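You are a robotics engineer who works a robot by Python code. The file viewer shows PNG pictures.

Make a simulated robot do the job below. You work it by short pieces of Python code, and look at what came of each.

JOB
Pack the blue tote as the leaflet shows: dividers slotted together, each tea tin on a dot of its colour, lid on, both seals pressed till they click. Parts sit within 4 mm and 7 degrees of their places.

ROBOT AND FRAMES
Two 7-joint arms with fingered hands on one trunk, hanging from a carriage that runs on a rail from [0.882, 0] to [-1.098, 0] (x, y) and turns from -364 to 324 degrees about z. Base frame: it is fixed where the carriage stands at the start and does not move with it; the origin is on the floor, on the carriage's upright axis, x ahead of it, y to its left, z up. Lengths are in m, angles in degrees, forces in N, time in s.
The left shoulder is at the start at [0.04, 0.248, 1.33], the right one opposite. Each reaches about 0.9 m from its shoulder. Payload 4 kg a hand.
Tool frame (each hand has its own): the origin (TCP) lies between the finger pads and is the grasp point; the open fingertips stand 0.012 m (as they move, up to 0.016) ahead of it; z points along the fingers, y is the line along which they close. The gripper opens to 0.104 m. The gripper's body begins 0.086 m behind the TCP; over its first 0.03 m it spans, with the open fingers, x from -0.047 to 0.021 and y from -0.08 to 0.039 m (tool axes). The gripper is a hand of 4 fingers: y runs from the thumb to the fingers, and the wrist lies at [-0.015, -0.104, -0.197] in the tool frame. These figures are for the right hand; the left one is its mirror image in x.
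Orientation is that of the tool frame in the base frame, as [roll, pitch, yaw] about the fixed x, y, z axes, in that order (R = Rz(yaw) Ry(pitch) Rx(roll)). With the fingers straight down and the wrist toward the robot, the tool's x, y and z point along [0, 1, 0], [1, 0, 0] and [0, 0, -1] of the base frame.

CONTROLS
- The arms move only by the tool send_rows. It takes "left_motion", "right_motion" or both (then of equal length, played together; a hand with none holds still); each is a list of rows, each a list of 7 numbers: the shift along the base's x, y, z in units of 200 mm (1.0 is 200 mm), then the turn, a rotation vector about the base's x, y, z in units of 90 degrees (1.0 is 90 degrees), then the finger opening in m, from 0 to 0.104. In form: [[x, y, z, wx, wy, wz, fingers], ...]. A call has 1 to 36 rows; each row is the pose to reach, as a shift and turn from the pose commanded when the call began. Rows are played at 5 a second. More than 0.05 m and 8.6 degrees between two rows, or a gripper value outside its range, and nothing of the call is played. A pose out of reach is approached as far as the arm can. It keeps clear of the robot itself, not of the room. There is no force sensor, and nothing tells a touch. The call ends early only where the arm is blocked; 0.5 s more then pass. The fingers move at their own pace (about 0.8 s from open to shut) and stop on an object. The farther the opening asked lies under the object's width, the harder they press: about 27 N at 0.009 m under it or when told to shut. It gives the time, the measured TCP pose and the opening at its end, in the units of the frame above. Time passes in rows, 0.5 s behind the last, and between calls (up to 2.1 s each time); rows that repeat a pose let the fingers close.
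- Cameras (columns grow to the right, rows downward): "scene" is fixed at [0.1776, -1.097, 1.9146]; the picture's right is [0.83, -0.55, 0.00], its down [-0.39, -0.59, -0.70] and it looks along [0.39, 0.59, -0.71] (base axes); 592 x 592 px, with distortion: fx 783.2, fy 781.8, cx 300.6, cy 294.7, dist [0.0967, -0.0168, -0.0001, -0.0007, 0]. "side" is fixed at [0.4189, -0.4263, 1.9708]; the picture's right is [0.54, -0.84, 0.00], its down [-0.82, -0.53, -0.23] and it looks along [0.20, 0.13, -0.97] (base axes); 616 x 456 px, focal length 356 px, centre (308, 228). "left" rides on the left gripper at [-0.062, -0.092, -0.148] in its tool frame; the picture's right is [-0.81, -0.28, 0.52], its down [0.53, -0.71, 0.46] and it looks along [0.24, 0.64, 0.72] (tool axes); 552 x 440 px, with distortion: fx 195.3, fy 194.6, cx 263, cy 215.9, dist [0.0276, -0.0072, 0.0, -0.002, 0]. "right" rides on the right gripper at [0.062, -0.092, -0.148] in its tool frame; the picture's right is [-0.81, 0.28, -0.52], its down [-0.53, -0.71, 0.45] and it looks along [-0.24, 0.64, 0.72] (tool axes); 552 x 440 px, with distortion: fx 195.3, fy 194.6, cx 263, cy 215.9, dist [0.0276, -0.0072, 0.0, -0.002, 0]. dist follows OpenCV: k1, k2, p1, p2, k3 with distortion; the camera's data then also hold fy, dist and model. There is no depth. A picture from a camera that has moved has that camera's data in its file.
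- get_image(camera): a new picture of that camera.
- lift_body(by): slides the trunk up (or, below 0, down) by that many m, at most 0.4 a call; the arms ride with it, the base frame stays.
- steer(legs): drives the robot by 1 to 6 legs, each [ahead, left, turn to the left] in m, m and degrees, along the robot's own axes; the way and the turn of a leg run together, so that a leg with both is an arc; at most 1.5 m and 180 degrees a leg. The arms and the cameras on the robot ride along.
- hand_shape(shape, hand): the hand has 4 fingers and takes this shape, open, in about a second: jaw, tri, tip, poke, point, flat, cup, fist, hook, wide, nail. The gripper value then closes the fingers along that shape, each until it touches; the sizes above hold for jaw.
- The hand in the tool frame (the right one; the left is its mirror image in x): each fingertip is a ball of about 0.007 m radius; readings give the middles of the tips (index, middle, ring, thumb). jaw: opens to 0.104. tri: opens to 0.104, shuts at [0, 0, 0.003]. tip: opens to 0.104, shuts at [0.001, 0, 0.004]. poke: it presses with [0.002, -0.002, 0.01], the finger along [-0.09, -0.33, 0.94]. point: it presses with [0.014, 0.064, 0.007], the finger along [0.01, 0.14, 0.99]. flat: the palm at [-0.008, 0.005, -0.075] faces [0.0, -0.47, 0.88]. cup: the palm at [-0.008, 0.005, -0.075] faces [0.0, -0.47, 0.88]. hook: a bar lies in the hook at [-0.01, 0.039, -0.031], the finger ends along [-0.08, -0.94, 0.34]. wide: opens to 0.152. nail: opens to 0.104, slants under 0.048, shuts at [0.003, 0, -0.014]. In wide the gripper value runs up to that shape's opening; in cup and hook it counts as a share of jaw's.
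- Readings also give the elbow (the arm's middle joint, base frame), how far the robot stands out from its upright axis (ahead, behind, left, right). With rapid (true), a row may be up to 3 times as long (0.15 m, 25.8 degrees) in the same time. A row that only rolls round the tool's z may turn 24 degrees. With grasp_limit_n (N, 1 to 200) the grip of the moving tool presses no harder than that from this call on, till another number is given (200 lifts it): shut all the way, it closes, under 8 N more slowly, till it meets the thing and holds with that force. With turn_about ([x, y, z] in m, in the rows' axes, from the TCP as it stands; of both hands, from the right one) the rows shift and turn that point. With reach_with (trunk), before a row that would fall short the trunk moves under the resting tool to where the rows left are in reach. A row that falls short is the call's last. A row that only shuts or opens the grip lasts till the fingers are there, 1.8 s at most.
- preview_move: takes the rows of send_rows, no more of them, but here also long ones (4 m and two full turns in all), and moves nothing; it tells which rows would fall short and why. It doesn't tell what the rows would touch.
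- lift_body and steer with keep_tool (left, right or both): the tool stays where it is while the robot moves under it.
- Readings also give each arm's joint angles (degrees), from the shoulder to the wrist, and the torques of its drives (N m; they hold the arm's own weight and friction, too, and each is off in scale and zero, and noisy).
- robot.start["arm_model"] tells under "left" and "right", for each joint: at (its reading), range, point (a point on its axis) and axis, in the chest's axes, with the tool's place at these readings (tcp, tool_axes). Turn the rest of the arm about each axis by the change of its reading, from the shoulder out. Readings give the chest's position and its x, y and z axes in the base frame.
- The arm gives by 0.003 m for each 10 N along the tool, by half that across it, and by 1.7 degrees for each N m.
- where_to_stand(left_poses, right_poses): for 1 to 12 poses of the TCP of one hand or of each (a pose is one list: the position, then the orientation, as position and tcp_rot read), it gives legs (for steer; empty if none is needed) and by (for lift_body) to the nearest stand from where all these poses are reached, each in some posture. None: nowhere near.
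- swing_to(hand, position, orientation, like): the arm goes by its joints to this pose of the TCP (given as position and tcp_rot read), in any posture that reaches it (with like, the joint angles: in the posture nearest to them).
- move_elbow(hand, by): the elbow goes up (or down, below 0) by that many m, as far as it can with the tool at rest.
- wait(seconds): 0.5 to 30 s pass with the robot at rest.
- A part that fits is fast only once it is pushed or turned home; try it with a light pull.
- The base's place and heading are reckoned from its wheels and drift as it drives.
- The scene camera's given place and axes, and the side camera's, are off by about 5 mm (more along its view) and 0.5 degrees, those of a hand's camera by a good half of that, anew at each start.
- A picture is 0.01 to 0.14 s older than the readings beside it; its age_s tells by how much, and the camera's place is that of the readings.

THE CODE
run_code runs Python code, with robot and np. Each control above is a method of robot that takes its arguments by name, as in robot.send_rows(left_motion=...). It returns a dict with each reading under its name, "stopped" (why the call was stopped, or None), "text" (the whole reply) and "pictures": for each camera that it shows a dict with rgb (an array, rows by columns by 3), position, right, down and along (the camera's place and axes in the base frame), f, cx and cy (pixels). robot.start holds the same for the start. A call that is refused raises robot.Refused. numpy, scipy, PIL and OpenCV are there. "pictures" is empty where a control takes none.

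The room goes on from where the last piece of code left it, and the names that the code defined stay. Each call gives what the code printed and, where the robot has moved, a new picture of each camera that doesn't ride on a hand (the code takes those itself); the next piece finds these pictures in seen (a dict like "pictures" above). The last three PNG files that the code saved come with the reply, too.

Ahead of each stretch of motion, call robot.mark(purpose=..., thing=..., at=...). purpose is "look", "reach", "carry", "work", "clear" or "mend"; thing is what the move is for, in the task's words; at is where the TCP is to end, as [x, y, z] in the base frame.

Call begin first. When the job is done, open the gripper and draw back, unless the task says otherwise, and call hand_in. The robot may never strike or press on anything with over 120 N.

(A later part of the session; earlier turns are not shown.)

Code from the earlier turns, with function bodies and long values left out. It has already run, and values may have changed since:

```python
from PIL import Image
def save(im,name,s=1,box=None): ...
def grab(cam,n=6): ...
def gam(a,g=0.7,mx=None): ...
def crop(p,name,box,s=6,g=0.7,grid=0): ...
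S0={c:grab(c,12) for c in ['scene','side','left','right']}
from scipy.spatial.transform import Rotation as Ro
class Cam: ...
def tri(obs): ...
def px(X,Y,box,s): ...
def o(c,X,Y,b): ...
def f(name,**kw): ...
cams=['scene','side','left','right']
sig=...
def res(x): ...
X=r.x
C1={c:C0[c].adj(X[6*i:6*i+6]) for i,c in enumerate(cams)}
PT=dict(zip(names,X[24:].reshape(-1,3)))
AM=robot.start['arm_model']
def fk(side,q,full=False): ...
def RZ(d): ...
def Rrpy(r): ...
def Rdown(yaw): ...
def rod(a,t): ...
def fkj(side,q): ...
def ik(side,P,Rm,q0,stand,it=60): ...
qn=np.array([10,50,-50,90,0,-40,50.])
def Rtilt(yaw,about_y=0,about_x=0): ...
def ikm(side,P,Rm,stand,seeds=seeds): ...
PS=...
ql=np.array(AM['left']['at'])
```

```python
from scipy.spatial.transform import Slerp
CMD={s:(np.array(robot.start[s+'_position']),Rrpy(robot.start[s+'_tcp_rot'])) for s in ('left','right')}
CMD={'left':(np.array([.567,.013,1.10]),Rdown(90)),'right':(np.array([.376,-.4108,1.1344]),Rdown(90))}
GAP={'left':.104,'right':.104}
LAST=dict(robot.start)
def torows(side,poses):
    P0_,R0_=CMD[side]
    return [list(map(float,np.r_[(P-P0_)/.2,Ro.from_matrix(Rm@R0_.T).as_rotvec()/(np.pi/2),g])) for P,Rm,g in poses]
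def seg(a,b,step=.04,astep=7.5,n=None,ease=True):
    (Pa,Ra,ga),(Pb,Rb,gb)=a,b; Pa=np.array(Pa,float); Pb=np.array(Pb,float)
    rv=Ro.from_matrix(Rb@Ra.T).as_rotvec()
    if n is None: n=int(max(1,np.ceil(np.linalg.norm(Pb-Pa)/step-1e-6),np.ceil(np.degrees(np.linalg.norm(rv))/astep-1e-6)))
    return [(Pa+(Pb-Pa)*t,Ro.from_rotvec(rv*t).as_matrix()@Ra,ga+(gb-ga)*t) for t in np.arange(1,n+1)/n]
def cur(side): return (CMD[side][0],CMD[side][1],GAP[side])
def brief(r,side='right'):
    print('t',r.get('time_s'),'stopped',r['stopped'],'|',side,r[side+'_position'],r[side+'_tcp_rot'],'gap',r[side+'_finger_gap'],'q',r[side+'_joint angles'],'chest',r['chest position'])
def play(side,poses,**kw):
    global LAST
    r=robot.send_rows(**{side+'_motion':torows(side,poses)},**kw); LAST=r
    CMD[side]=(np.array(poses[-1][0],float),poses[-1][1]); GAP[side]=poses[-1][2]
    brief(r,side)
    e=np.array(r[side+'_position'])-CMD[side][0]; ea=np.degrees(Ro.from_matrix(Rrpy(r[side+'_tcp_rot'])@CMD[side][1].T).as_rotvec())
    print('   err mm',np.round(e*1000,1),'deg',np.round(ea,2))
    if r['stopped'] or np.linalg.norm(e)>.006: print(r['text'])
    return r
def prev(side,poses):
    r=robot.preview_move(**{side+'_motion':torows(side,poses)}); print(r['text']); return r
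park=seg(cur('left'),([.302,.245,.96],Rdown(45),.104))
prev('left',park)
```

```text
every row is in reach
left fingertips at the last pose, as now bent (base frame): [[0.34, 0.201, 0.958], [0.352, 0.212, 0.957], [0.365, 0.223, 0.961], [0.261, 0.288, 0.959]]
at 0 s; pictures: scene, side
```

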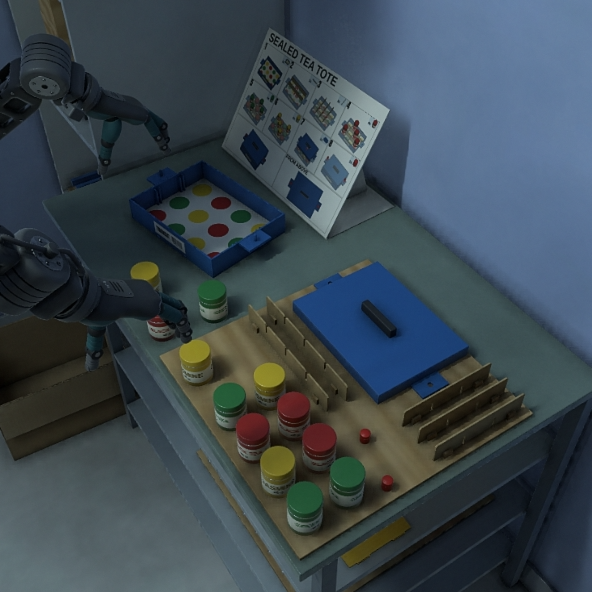

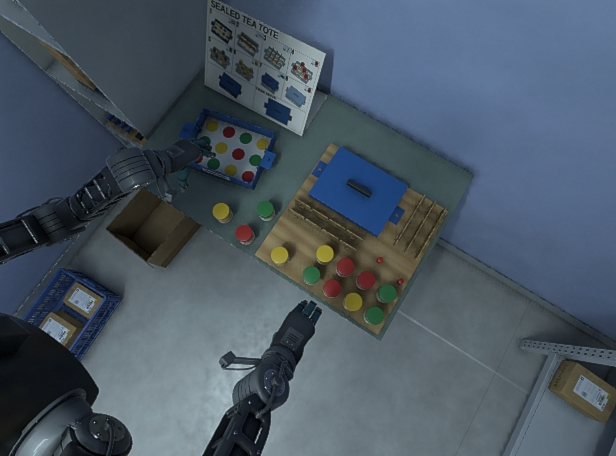

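```python
robot.mark(purpose='clear',thing='left hand out of the way to the blue tote',at=[.302,.245,.96])
r=play('left',park); print(r['left_elbow'])
robot.mark(purpose='reach',thing='long divider',at=[.708,-.295,.836])
r=robot.hand_shape(shape='tri',hand='right'); print(r['text'])
S1={c:grab(c,12) for c in ['scene','side','left','right']}; ST1=r
crop(S1['left'],'a.png',(0,0,552,440),2); crop(S1['right'],'b.png',(0,0,552,440),2); crop(S1['scene'],'c.png',(0,220,220,400),5)
```

```text
t 2.5 stopped None | left [0.3034, 0.2463, 0.9611] [179.8, -0.1, 44.9] gap 0.1036 q [-44.2, 60.4, 11.6, 142.6, 53.3, -49.8, -7.7] chest [-0.0007, -0.0011, 1.3308]
   err mm [1.4 1.3 1.1] deg [-0.07 -0.21 -0.1 ]
[-0.0451, 0.5312, 1.201]
time_s: 3.4
left_position: [0.3031, 0.2466, 0.9609]
left_tcp_rot: [-179.9, -0.2, 45.1]
left_finger_gap: 0.1036
left_shape: jaw
left_fingertips: [[-0.0064, 0.058, 0.0027], [0.011, 0.0588, 0.0038], [0.0277, 0.0597, -0.0003], [-0.0007, -0.0584, 0.0016]]
left_joint angles: [-43.9, 60.5, 11.3, 142.6, 53.1, -50.1, -7.3]
left_joint torques: [3.4, 4.82, 4.57, 4.18, 0.14, 0.66, 0.07]
left_elbow: [-0.0484, 0.5364, 1.198]
right_position: [0.376, -0.4108, 1.1344]
right_tcp_rot: [179.9, -0.1, 90.0]
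right_finger_gap: 0.1022
right_shape: tri
right_fingertips: [[0.0089, 0.0576, 0.0024], [-0.0086, 0.0594, 0.0044], [-0.0245, -0.0076, -0.0507], [-0.0001, -0.059, 0.0018]]
right_joint angles: [6.9, 146.5, -35.3, 139.8, 60.3, -6.6, 73.0]
right_joint torques: [4.9, 9.34, 4.13, -3.14, 0.02, 0.3, 0.02]
right_elbow: [0.0331, -0.4407, 1.5926]
trunk travel left (down, up): [-0.452, 0.311]
robot x, y, heading: [0.0022, 0.0005, 0.0]
stands out: [0.451, 0.126, 0.617, 0.52]
chest position: [-0.0008, -0.0009, 1.3308]
chest axes: [[1.0, 0.0, 0.0], [0.0, 1.0, 0.0], [0.0, 0.0, 1.0]]
at 3 s; pictures: scene, side, a.png, b.png, c.png
```

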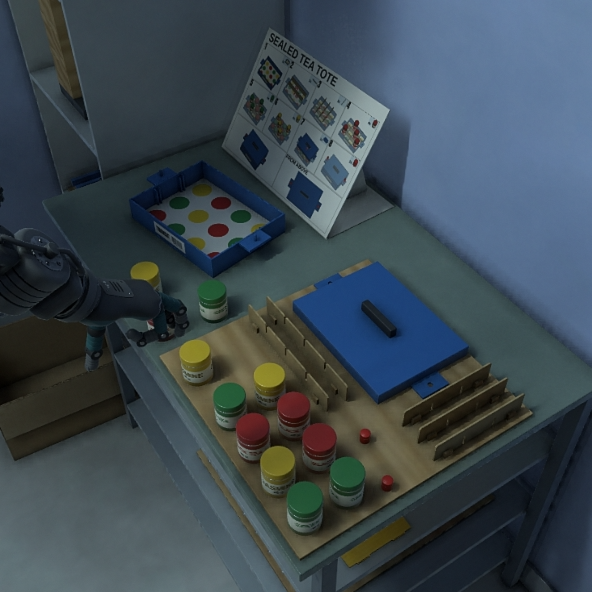

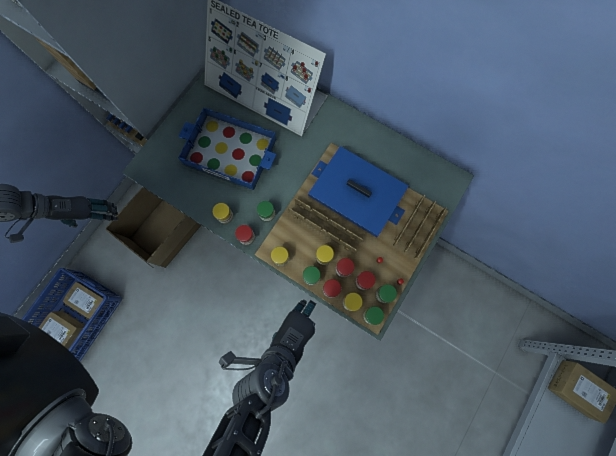

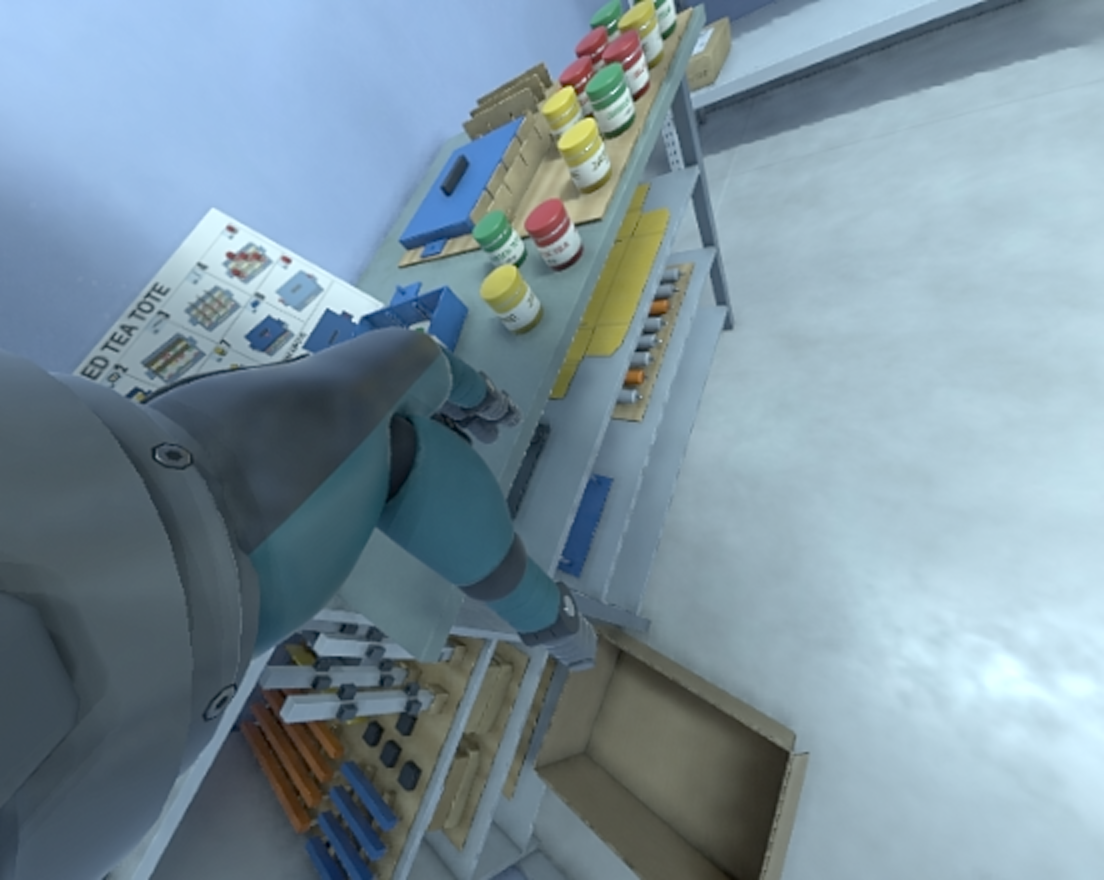

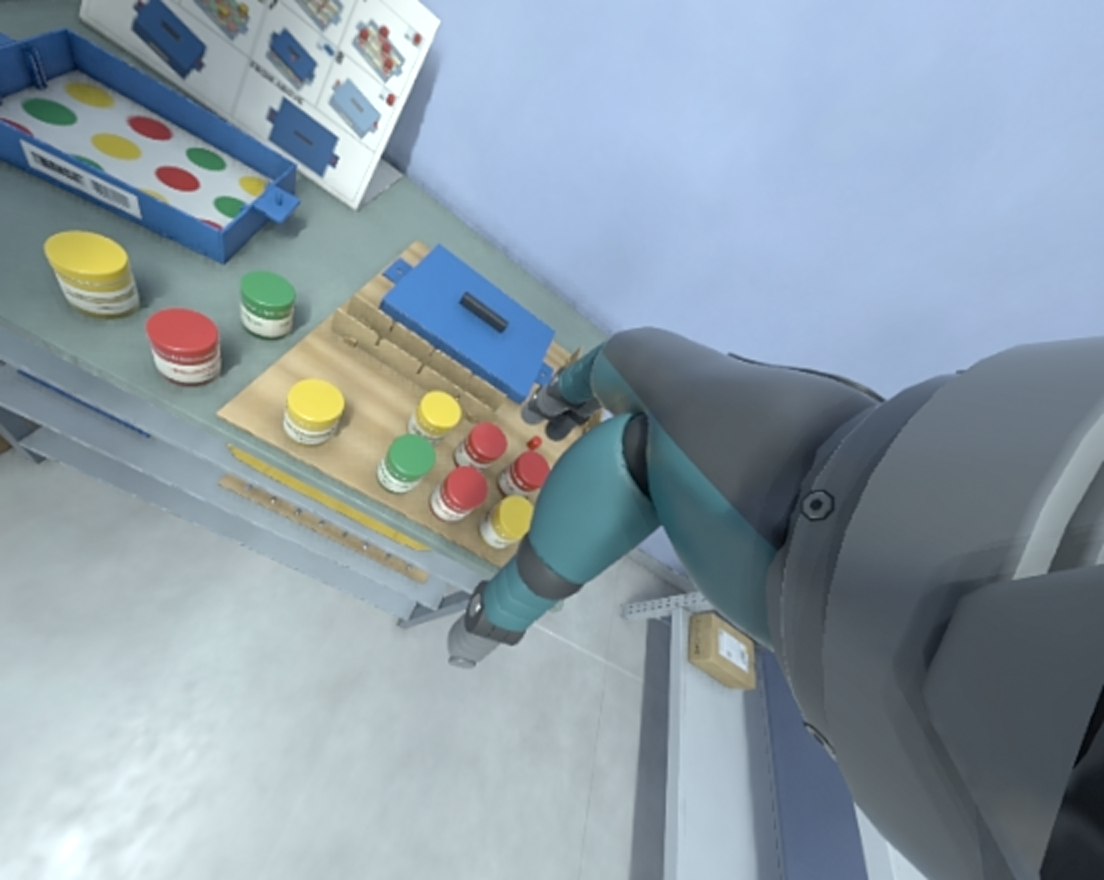

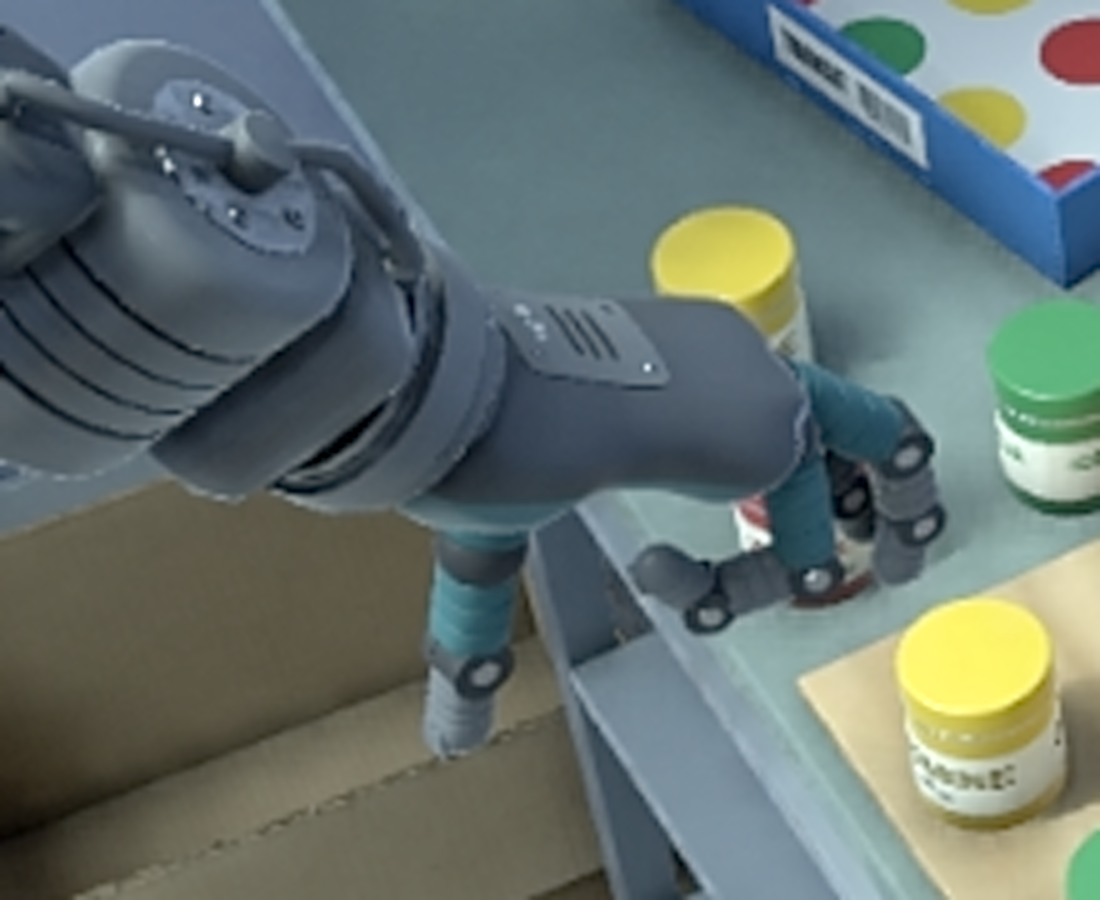

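```python
robot.mark(purpose='reach',thing='long divider',at=[.77,-.30,1.21])
r=robot.lift_body(by=.08); brief(r)
r=robot.steer(legs=[[.31,0,0],[0,0,15]]); print(r['text']); LAST=r
S2={c:grab(c,12) for c in ['scene','side','left','right']}; ST2=r
crop(S2['left'],'a.png',(0,0,552,440),2); crop(S2['right'],'b.png',(0,0,552,440),2)
```

```text
t 5.0 stopped None | right [0.3757, -0.4093, 1.2147] [179.9, -0.1, 90.0] gap 0.1022 q [6.7, 146.9, -35.3, 139.8, 59.9, -6.2, 73.7] chest [-0.0004, -0.0, 1.4095]
time_s: 8.0
left_position: [0.5346, 0.3171, 1.0407]
left_tcp_rot: [-179.9, -0.2, 60.1]
left_finger_gap: 0.1036
left_shape: jaw
left_fingertips: [[-0.0064, 0.058, 0.0027], [0.011, 0.0588, 0.0038], [0.0277, 0.0597, -0.0003], [-0.0007, -0.0584, 0.0016]]
left_joint angles: [-44.2, 60.9, 11.6, 142.7, 53.2, -49.8, -7.0]
left_joint torques: [3.41, 5.0, 4.41, 4.31, 0.13, 0.57, 0.1]
left_elbow: [0.1249, 0.5047, 1.2809]
right_position: [0.7759, -0.2987, 1.2155]
right_tcp_rot: [-180.0, 0.0, 105.1]
right_finger_gap: 0.1022
right_shape: tri
right_fingertips: [[0.0089, 0.0576, 0.0024], [-0.0086, 0.0594, 0.0044], [-0.026, -0.0069, -0.055], [0.0003, -0.06, 0.0018]]
right_joint angles: [6.7, 147.0, -35.2, 139.8, 60.0, -6.1, 73.6]
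right_joint torques: [5.22, 8.69, 4.06, -2.99, -0.06, 0.27, 0.01]
right_elbow: [0.4511, -0.4149, 1.6729]
trunk travel left (down, up): [-0.532, 0.231]
robot x, y, heading: [0.3055, 0.0003, 14.9]
stands out: [0.452, 0.125, 0.618, 0.518]
chest position: [0.3062, -0.0007, 1.4105]
chest axes: [[0.9657, 0.2597, 0.0002], [-0.2597, 0.9657, -0.0001], [-0.0002, 0.0, 1.0]]
at 8 s; pictures: scene, side, a.png, b.png
```

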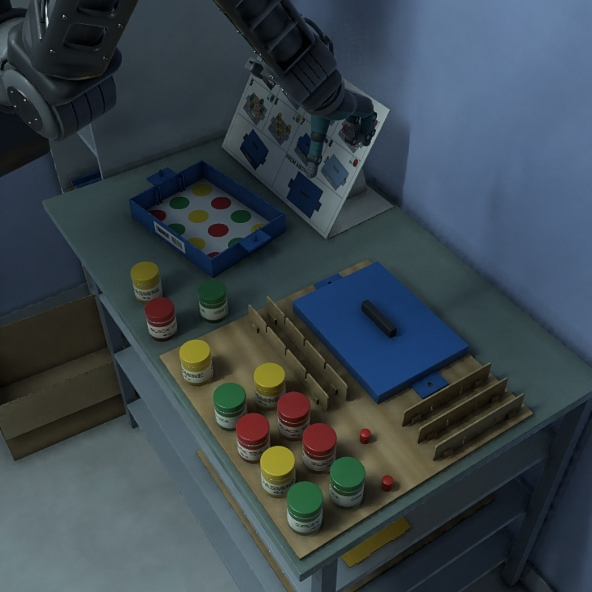

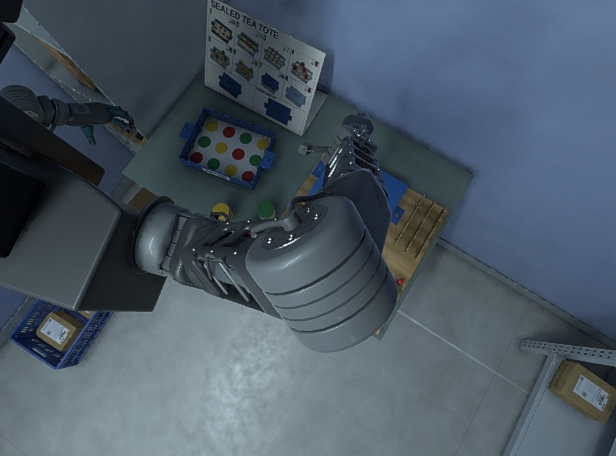

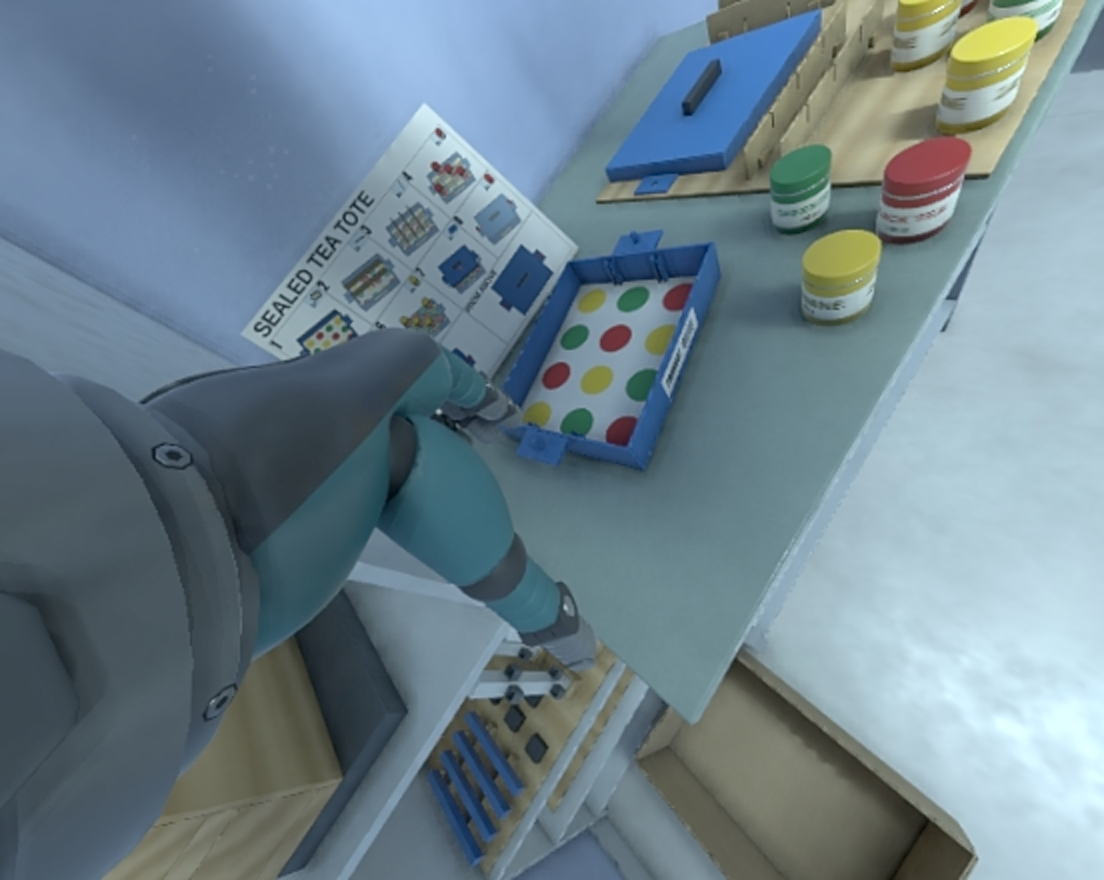

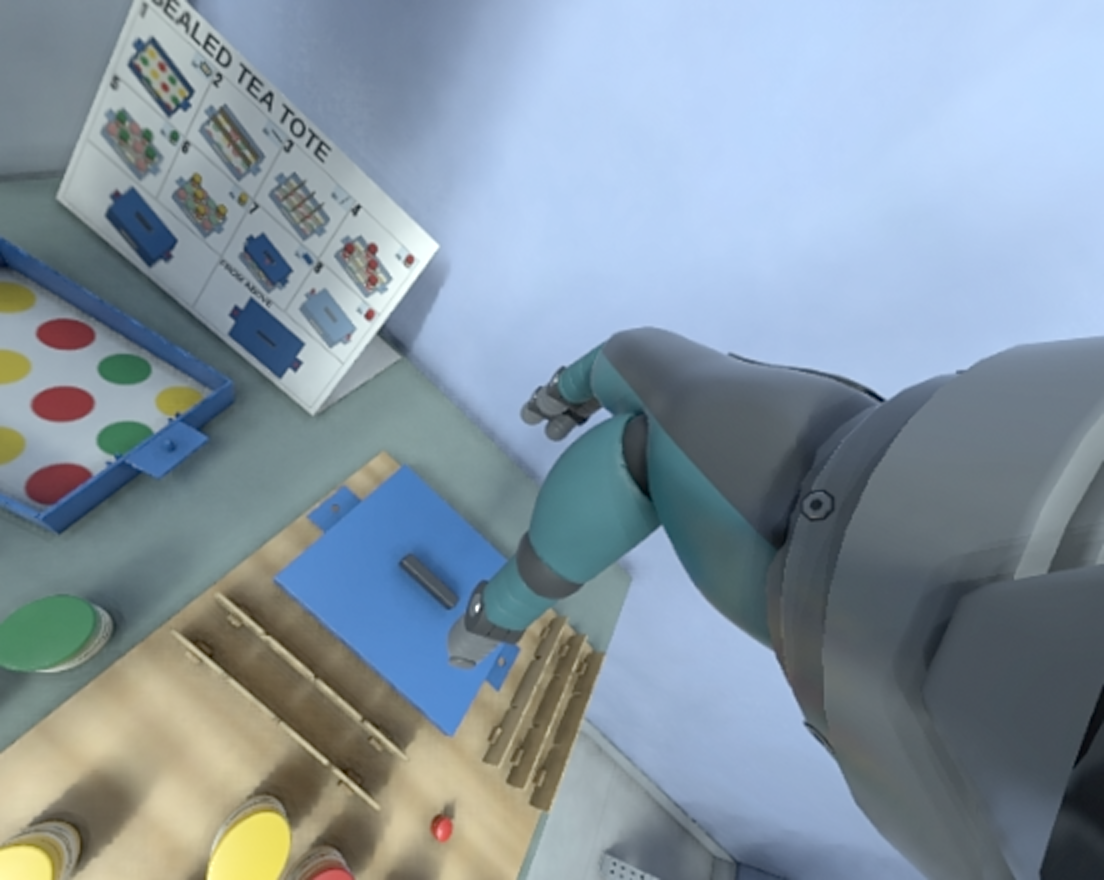

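```python
src='''
import numpy as np, cv2
from scipy import ndimage as ndi
from scipy.optimize import least_squares
def T2(pose,P):
    P=np.asarray(P,float); c,s=np.cos(pose[2]),np.sin(pose[2])
    return np.stack([pose[0]+c*P[...,0]-s*P[...,1],pose[1]+s*P[...,0]+c*P[...,1],P[...,2]],-1)
def circ(c,r,t): return np.stack([c[0]+r*np.cos(t),c[1]+r*np.sin(t),c[2]+0*t],-1)
def line(a,b,t): a=np.asarray(a,float); b=np.asarray(b,float); return a+(b-a)*t[:,None]
def hit_box(o,P,pose,lo,hi):
    c,s=np.cos(pose[2]),np.sin(pose[2]); M=np.array([[c,s,0],[-s,c,0],[0,0,1]]); off=np.array([pose[0],pose[1],0])
    a=M@(o-off); d=(P-off)@M.T-a; d=np.where(abs(d)<1e-12,1e-12,d)
    t1=(np.array(lo)-a)/d; t2=(np.array(hi)-a)/d
    tn=np.minimum(t1,t2).max(-1); tf=np.maximum(t1,t2).min(-1)
    return (tn<tf)&(tn<1-.002/np.linalg.norm(d,axis=-1))&(tf>0)
def hit_cyl(o,P,c,r,z0,z1):
    d=P-o; a=o[:2]-np.array(c[:2]); A=(d[:,:2]**2).sum(1); B=d[:,:2]@a; C=a@a-r*r; D=B*B-A*C
    sq=np.sqrt(np.maximum(D,0)); tn=(-B-sq)/A; tf=(-B+sq)/A
    t1=(z0-o[2])/d[:,2]; t2=(z1-o[2])/d[:,2]
    tn=np.maximum(tn,np.minimum(t1,t2)); tf=np.minimum(tf,np.maximum(t1,t2))
    return (D>0)&(tn<tf)&(tn<1-.003/np.linalg.norm(d,axis=-1))&(tf>0)
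def sample(img,uv):
    return np.stack([ndi.map_coordinates(img[...,k],[uv[...,1],uv[...,0]],order=3,mode='nearest',prefilter=False) for k in range(3)],-1)
def prep(rgb): return np.stack([ndi.spline_filter(np.asarray(rgb,float)[...,k],3) for k in range(3)],-1)
def find_edges(img,uv,n,w,rad=2.5,thr=4):
    # n points out of the coloured thing; the feature w.rgb falls along n
    s=np.arange(-rad-1.5,rad+1.501,.25); pr=sample(img,uv[:,None]+n[:,None]*s[None,:,None])@np.array(w,float)
    g=-np.gradient(pr,.25,axis=1); g=ndi.gaussian_filter1d(g,1.2,axis=1)
    gi=np.where(abs(s)[None]<=rad,g,-1e9); k=gi.argmax(1); i=np.arange(len(k))
    a,b,c=g[i,k-1],g[i,k],g[i,k+1]; ok=(b>=a)&(b>=c)&(b>thr)
    off=s[k]+.25*.5*(a-c)/np.minimum(a-2*b+c,-1e-9)
    return uv+n*off[:,None],ok,b
'''
open('vis.py','w').write(src); exec(src)
TINS=['Y0','G0','R0','Y1','Y2','G1','R1','R2','R3','Y3','G2','G3']
DOTC=[['R','G','Y','R'],['G','Y','R','G'],['Y','R','G','Y']]
W={'R':(1,-.5,-.5),'G':(-1,1,0),'Y':(.5,.5,-1),'B':(-1,0,1),'Wd':(1,0,-1),'Gd':(-1,.6,.1),'Rd':(.3,-.7,-.3),'L':(.33,.33,.33),'D':(-.33,-.33,-.33)}
PR={}
def par(n,v,s,m=None): PR[n]=dict(v=np.atleast_1d(np.array(v,float)),m=np.atleast_1d(np.array(v if m is None else m,float)),s=np.atleast_1d(np.array(s,float))*np.ones(np.size(v)))
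for i,c in enumerate(cams): par('c_'+c,X[6*i:6*i+6],sig[c],np.zeros(6))
par('e0',[0,0,0],[.006,.002,.005])
par('tote',[.7425,.1175,np.radians(11.6)],[.02,.02,.05]); par('pitch',.0665,.003); par('zt',.80,.02); par('floor',.003,.002); par('rd',.022,.01)
par('tdim',[.103,.136,.049],.005)
par('lid',[.854,-.344,0],[.02,.02,.05]); par('ldim',[.103,.136,.026],.005); par('board',[.724,-.405,0],[.02,.02,.05]); par('bdim',[.24,.234,.005],[.01,.01,.003])
par('tin',[.026,.065],.005)
for n in TINS: par(n,PT[n][:2],.02)
def V(): return {k:v['v'] for k,v in PR.items()}
VIEWS={}
def addview(name,cam,pic,epoch=1,mask=None,gone=()):
    VIEWS[name]=dict(cam=cam,C=Cam(pic),img=prep(pic['rgb']),epoch=epoch,mask=mask,gone=set(gone),obs=[])
    if cam in('left','right'): par('n_'+name,np.zeros(6),[.0005]*3+[np.radians(.08)]*3)
def camof(name,p=None):
    p=p or V(); v=VIEWS[name]; c=v['C'].adj(p['c_'+v['cam']])
    if 'n_'+name in p: c=c.adj(p['n_'+name])
    if v['epoch']==0:
        e=p['e0']; Rz=RZ(np.degrees(e[2])); c.t=Rz@c.t+[e[0],e[1],0]; c.R=Rz@c.R
    return c
def dotpos(p,r_,c_): return T2(p['tote'],[(r_-1)*p['pitch'][0],(1.5-c_)*p['pitch'][0],p['zt'][0]+p['floor'][0]])
def tinz(p,n): return p['zt'][0]+(0 if n[1]=='0' else p['bdim'][2])
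# curves: name -> (owner, fn(p,t), t, inside fn(p,t), colour)
CUR={}
tt=np.linspace(0,2*np.pi,28,endpoint=False)
for r_ in range(3):
    for c_ in range(4):
        CUR['dot%d%d'%(r_,c_)]=('dot%d%d'%(r_,c_),lambda p,t,r_=r_,c_=c_:circ(dotpos(p,r_,c_),p['rd'][0],t),tt,lambda p,r_=r_,c_=c_:dotpos(p,r_,c_),{'R':'Rd','G':'Gd','Y':'Y'}[DOTC[r_][c_]],'flat')
def rect(name,owner,pose,dim,zf,col,ts,inz):
    for k,(a,b) in enumerate([((-1,-1),(-1,1)),((-1,1),(1,1)),((1,1),(1,-1)),((1,-1),(-1,-1))]):
        CUR[name+str(k)]=(owner,lambda p,t,a=a,b=b:T2(p[pose],line([a[0]*p[dim][0],a[1]*p[dim][1],zf(p)],[b[0]*p[dim][0],b[1]*p[dim][1],zf(p)],t)),ts[k%2],lambda p:T2(p[pose],[0,0,inz(p)]),col,'sil')
tl=np.linspace(.04,.96,36); te=np.r_[np.linspace(.04,.26,12),np.linspace(.74,.96,12)]
rect('tt','tote','tote','tdim',lambda p:p['zt'][0]+p['tdim'][2],'B',(tl,te),lambda p:p['zt'][0]+.025)
rect('tb','tote','tote','tdim',lambda p:p['zt'][0],'B',(tl,te),lambda p:p['zt'][0]+.025)
rect('lt','lid','lid','ldim',lambda p:p['zt'][0]+p['bdim'][2]+p['ldim'][2],'B',(tl,te),lambda p:p['zt'][0]+.018)
rect('bt','board','board','bdim',lambda p:p['zt'][0]+p['bdim'][2],'Wd',(tl,tl),lambda p:p['zt'][0]+.0025)
for n in TINS: CUR['top'+n]=(n,lambda p,t,n=n:circ([*p[n],tinz(p,n)+p['tin'][1]],p['tin'][0],t),np.linspace(0,2*np.pi,40,endpoint=False),lambda p,n=n:np.array([*p[n],tinz(p,n)+p['tin'][1]]),n[0],'tin')
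def occluded(p,o,P,gone):
    h=np.zeros(len(P),bool); z=p['zt'][0]; A,B,H=p['tdim']; zb=z+p['bdim'][2]
    for lo,hi in [((-A,-B,z),(-A+.003,B,z+H)),((A-.003,-B,z),(A,B,z+H)),((-A,-B,z),(A,-B+.003,z+H)),((-A,B-.003,z),(A,B,z+H)),((-.03,B,z+H-.003),(.03,B+.036,z+H)),((-.03,-B-.036,z+H-.003),(.03,-B,z+H))]: h|=hit_box(o,P,p['tote'],lo,hi)
    if 'lid' not in gone: h|=hit_box(o,P,p['lid'],(-p['ldim'][0],-p['ldim'][1],zb),(p['ldim'][0],p['ldim'][1],zb+p['ldim'][2]))
    for n in TINS:
        if n not in gone: h|=hit_cyl(o,P,p[n],p['tin'][0],z,tinz(p,n)+p['tin'][1])
    for n,x in(('LA',.668),('LB',.708)):
        if n not in gone: h|=hit_box(o,P,(x,-.314,0),(-.002,-.131,z),(.002,.131,.85))
    for n,y in(('SA',-.54),('SB',-.58),('SC',-.62)):
        if n not in gone: h|=hit_box(o,P,(.853,y,0),(-.1,-.002,z),(.1,.002,.85))
    return h
def detect(name,rad=2.5):
    p=V(); v=VIEWS[name]; c=camof(name,p); v['obs']=[]; Hh,Ww=v['img'].shape[:2]
    for cn,(own,fn,t,ins,col,kind) in CUR.items():
        if own in v['gone']: continue
        P=fn(p,t); q=(P-c.t)@c.R
        if (q[:,2]<.03).any(): continue
        uv=c.proj(P); tg=c.proj(fn(p,t+1e-4))-uv; n=np.stack([tg[:,1],-tg[:,0]],1); n/=np.linalg.norm(n,axis=1)[:,None]
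        I=ins(p); n*=np.sign(((uv-c.proj(P+(I-P)*.01))*n).sum(1))[:,None]
        ok=(uv[:,0]>5)&(uv[:,0]<Ww-6)&(uv[:,1]>5)&(uv[:,1]<Hh-6)&(np.hypot(q[:,0],q[:,1])/q[:,2]<1.7)
        dist=np.linalg.norm(P-c.t,axis=1)[:,None]
        ok&=~occluded(p,c.t,P,v['gone'])
        ok&=~occluded(p,c.t,c.t+c.ray(uv+2*n)*(dist+(.012 if kind!='flat' else 0)),v['gone'])
        if kind=='flat': ok&=~occluded(p,c.t,c.onz(uv-2*n,P[0,2]),v['gone'])
        if kind!='flat':
            out=P-I; out[:,2]=0
            if kind=='sil':
                e=fn(p,np.array([1.]))[0]-fn(p,np.array([0.]))[0]; e/=np.linalg.norm(e); out=out-np.outer(out@e,e)
            facing=(out*(c.t-P)).sum(1)/np.linalg.norm(out,axis=1)/dist[:,0]
            ok&=(facing>.05) if cn[:2]=='tb' else (facing<-.03)
        if v['mask'] is not None:
            ui=np.clip(np.round(uv).astype(int),0,[Ww-1,Hh-1]); ok&=~v['mask'][ui[:,1],ui[:,0]]
        if not ok.any(): continue
        e,k,g=find_edges(v['img'],uv[ok],n[ok],W[col],rad)
        if k.sum()<3: continue
        k&=g>.45*np.percentile(g[k],80)
        v['obs'].append((cn,t[ok][k],e[k],n[ok][k]))
def vres(name,p):
    c=camof(name,p); v=VIEWS[name]
    if not v['obs']: return np.zeros(0)
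    P=np.vstack([CUR[cn][1](p,t) for cn,t,e,n in v['obs']]); e=np.vstack([o_[2] for o_ in v['obs']]); n=np.vstack([o_[3] for o_ in v['obs']])
    return ((c.proj(P)-e)*n).sum(1)
def solve(views,free=None,sg=.5,it=4):
    keys=[k for k in PR if (k[:2]!='n_' or k[2:] in views) and (free is None or k in free)]
    idx=np.cumsum([0]+[len(PR[k]['v']) for k in keys]); x=np.concatenate([PR[k]['v'] for k in keys]); m=np.concatenate([PR[k]['m'] for k in keys]); s=np.concatenate([PR[k]['s'] for k in keys])
    def unpack(x):
        p=V(); p.update({k:x[idx[i]:idx[i+1]] for i,k in enumerate(keys)}); return p
    for _ in range(it):
        Hs=np.diag(1/s**2); g=(x-m)/s**2; p=unpack(x)
        for vn in views:
            r0=vres(vn,p)
            if not len(r0): continue
            J=np.zeros((len(r0),len(x)))
            for i,k in enumerate(keys):
                if (k[:2]=='n_' and k[2:]!=vn) or (k[:2]=='c_' and k[2:]!=VIEWS[vn]['cam']): continue
                if k in TINS and not any(o_[0]=='top'+k for o_ in VIEWS[vn]['obs']): continue
                for j in range(idx[i],idx[i+1]):
                    x2=x.copy(); x2[j]+=1e-6; J[:,j]=(vres(vn,unpack(x2))-r0)/1e-6
            w=1/(1+(r0/max(.3,1.5*np.median(abs(r0))))**2)/sg**2
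            Hs+=J.T@(J*w[:,None]); g+=J.T@(w*r0)
        x=x-np.linalg.solve(Hs,g)
    sd=np.sqrt(np.diag(np.linalg.inv(Hs)))
    for i,k in enumerate(keys): PR[k]['v']=x[idx[i]:idx[i+1]].copy(); PR[k]['sd']=sd[idx[i]:idx[i+1]]
    p=V(); print({vn:(len(r_),round(float(np.median(abs(r_))),2)) for vn in views for r_ in [vres(vn,p)] if len(r_)})
def poly(shape,pts,s=1):
    m=np.zeros(shape[:2],np.uint8); cv2.fillPoly(m,[(np.array(pts)/s).astype(np.int32)],1); return m>0
ML=poly((440,552),[(0,335),(130,385),(250,350),(420,315),(460,340),(530,405),(515,450),(535,540),(605,630),(605,680),(560,685),(380,545),(270,670),(200,800),(110,880),(0,880)],2)
MR=poly((440,552),[(1104,325),(1000,335),(885,385),(740,340),(640,315),(590,340),(510,400),(520,435),(545,450),(515,535),(435,630),(440,680),(490,680),(660,545),(765,660),(830,800),(900,880),(1104,880)],2)
addview('sc1','scene',S2['scene'],1,poly((592,592),[(0,0),(390,0),(390,185),(260,185),(0,175)])&False)
addview('sd1','side',S1['side'],1)
addview('l0','left',S0['left'],0,ML); addview('l1','left',S1['left'],0,ML); addview('r0','right',S0['right'],0,MR)
addview('l2','left',S2['left'],1,ML); addview('r2','right',S2['right'],1,MR)
def overlay(name,fn,box=None,s=3,extra=(),edges=True):
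    v=VIEWS[name]; c=camof(name); p=V(); Hh,Ww=v['img'].shape[:2]; box=box or (0,0,Ww,Hh)
    a=crop({'rgb':v['C'].rgb},fn,box,s,grid=20 if s<5 else 10)
    def q(uv): return tuple(np.round((np.array(uv)-box[:2]+.5)*s*16-8).astype(int).tolist())
    if edges:
      for cn,t,e,n in v['obs']:
        for u1,u2 in zip(c.proj(CUR[cn][1](p,t)),e):
            cv2.circle(a,q(u2),16,(255,0,255),-1,cv2.LINE_AA,4); cv2.circle(a,q(u1),10,(0,255,255),-1,cv2.LINE_AA,4)
    for ex in extra:
        Pp,col=ex if isinstance(ex,tuple) else (ex,(255,0,255))
        Pp=np.array(Pp,float)
        Pd=np.vstack([line(Pp[i],Pp[i+1],np.linspace(0,1,8)) for i in range(len(Pp)-1)])
        if (((Pd-c.t)@c.R)[:,2]<.02).any(): continue
        cv2.polylines(a,[np.array([q(u) for u in c.proj(Pd)],np.int32)],False,col,1,cv2.LINE_AA,4)
    Image.fromarray(a).save(fn)
import time; t0=time.time()
for rad in (4,2.5,1.5):
    for vn in VIEWS: detect(vn,rad)
    solve(list(VIEWS),it=3)
print(time.time()-t0)
def show(keys=None):
    for k in (keys or PR): print(k,np.round(PR[k]['v']*1000,2),np.round(PR[k].get('sd',0*PR[k]['v'])*1000,2))
show()
overlay('r2','a.png',(0,100,320,440),4); overlay('l2','b.png',(230,0,552,250),4); overlay('sc1','c.png',(110,150,540,560),3)
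```

```text
code5:16: RuntimeWarning: overflow encountered in power
  k1,k2,p1,p2,k3=s.d; r2=x*x+y*y; k=1+k1*r2+k2*r2**2+k3*r2**3
code5:16: RuntimeWarning: invalid value encountered in multiply
  k1,k2,p1,p2,k3=s.d; r2=x*x+y*y; k=1+k1*r2+k2*r2**2+k3*r2**3
code5:16: RuntimeWarning: overflow encountered in multiply
  k1,k2,p1,p2,k3=s.d; r2=x*x+y*y; k=1+k1*r2+k2*r2**2+k3*r2**3
code5:16: RuntimeWarning: overflow encountered in square
  k1,k2,p1,p2,k3=s.d; r2=x*x+y*y; k=1+k1*r2+k2*r2**2+k3*r2**3
code5:16: RuntimeWarning: invalid value encountered in add
  k1,k2,p1,p2,k3=s.d; r2=x*x+y*y; k=1+k1*r2+k2*r2**2+k3*r2**3
code5:17: RuntimeWarning: overflow encountered in multiply
  return x*k+2*p1*x*y+p2*(r2+2*x*x), y*k+p1*(r2+2*y*y)+2*p2*x*y
code5:17: RuntimeWarning: invalid value encountered in multiply
  return x*k+2*p1*x*y+p2*(r2+2*x*x), y*k+p1*(r2+2*y*y)+2*p2*x*y
{'sc1': (690, 0.07), 'sd1': (801, 0.09), 'l0': (365, 0.07), 'l1': (276, 0.09), 'r0': (586, 0.07), 'l2': (508, 0.09), 'r2': (345, 0.08)}
{'sc1': (683, 0.07), 'sd1': (786, 0.08), 'l0': (365, 0.07), 'l1': (281, 0.07), 'r0': (569, 0.06), 'l2': (508, 0.07), 'r2': (346, 0.08)}
{'sc1': (679, 0.07), 'sd1': (783, 0.08), 'l0': (364, 0.07), 'l1': (280, 0.07), 'r0': (570, 0.06), 'l2': (508, 0.07), 'r2': (345, 0.07)}
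3.4901933670043945
c_scene [ 1.15 -0.09  4.93  3.19  3.69 -1.76] [2.75 2.27 3.72 0.9  1.3  1.42]
c_side [-1.13 -0.26  2.44  2.72 -0.31  0.29] [2.27 2.48 2.67 1.76 1.56 1.72]
c_left [-0.08  0.81  0.24  0.63  3.13  2.04] [1.49 1.39 1.67 1.28 1.32 1.45]
c_right [ 3.05  0.94 -0.13 -0.58  0.86 -0.62] [1.7  1.69 1.77 1.56 1.47 1.54]
e0 [0.67 0.31 0.93] [0.77 0.87 1.26]
tote [741.85 113.9  203.31] [1.25 1.24 1.81]
pitch [65.89] [0.14]
zt [802.03] [2.25]
floor [4.] [0.34]
rd [22.29] [0.06]
tdim [102.72 135.02  51.41] [0.28 0.34 0.51]
lid [ 853.   -345.9     1.38] [5.12 1.86 2.06]
ldim [102.94 135.58  25.49] [4.85 0.35 0.43]
board [ 722.26 -405.97    1.76] [9.07 1.95 1.95]
bdim [239.54 234.16   7.93] [8.95 0.56 0.24]
tin [26.26 65.51] [0.09 0.41]
Y0 [539.53 -11.94] [1.38 1.38]
G0 [ 622.2  -128.27] [1.43 1.49]
R0 [ 519.03 -116.01] [1.47 1.5 ]
Y1 [ 521.24 -252.2 ] [1.6  1.69]
Y2 [ 601.43 -368.58] [1.68 1.86]
G1 [ 523.3  -368.78] [1.72 1.87]
R1 [ 601.25 -443.28] [1.77 1.98]
R2 [ 523.37 -443.3 ] [1.8  1.99]
R3 [ 601.12 -518.3 ] [1.87 2.11]
Y3 [ 523.46 -518.23] [1.89 2.12]
G2 [ 601.39 -593.07] [1.96 2.25]
G3 [ 523.5  -593.12] [1.98 2.25]
n_l0 [0.01 0.06 0.18 0.34 0.62 0.02] [0.47 0.48 0.45 1.01 1.07 1.  ]
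n_l1 [-0.06  0.08 -0.14 -0.19  0.56 -0.97] [0.46 0.45 0.47 0.97 1.01 0.97]
n_r0 [ 0.19  0.07 -0.03  0.17  0.59 -0.06] [0.45 0.47 0.45 1.14 1.12 1.1 ]
n_l2 [ 0.05 -0.12 -0.03 -0.08 -0.86  1.15] [0.45 0.45 0.44 0.96 1.   1.02]
n_r2 [-0.11 -0.05  0.03 -0.23 -0.5  -0.01] [0.45 0.47 0.45 1.16 1.14 1.09]
at 8 s; pictures: a.png, b.png, c.png
```

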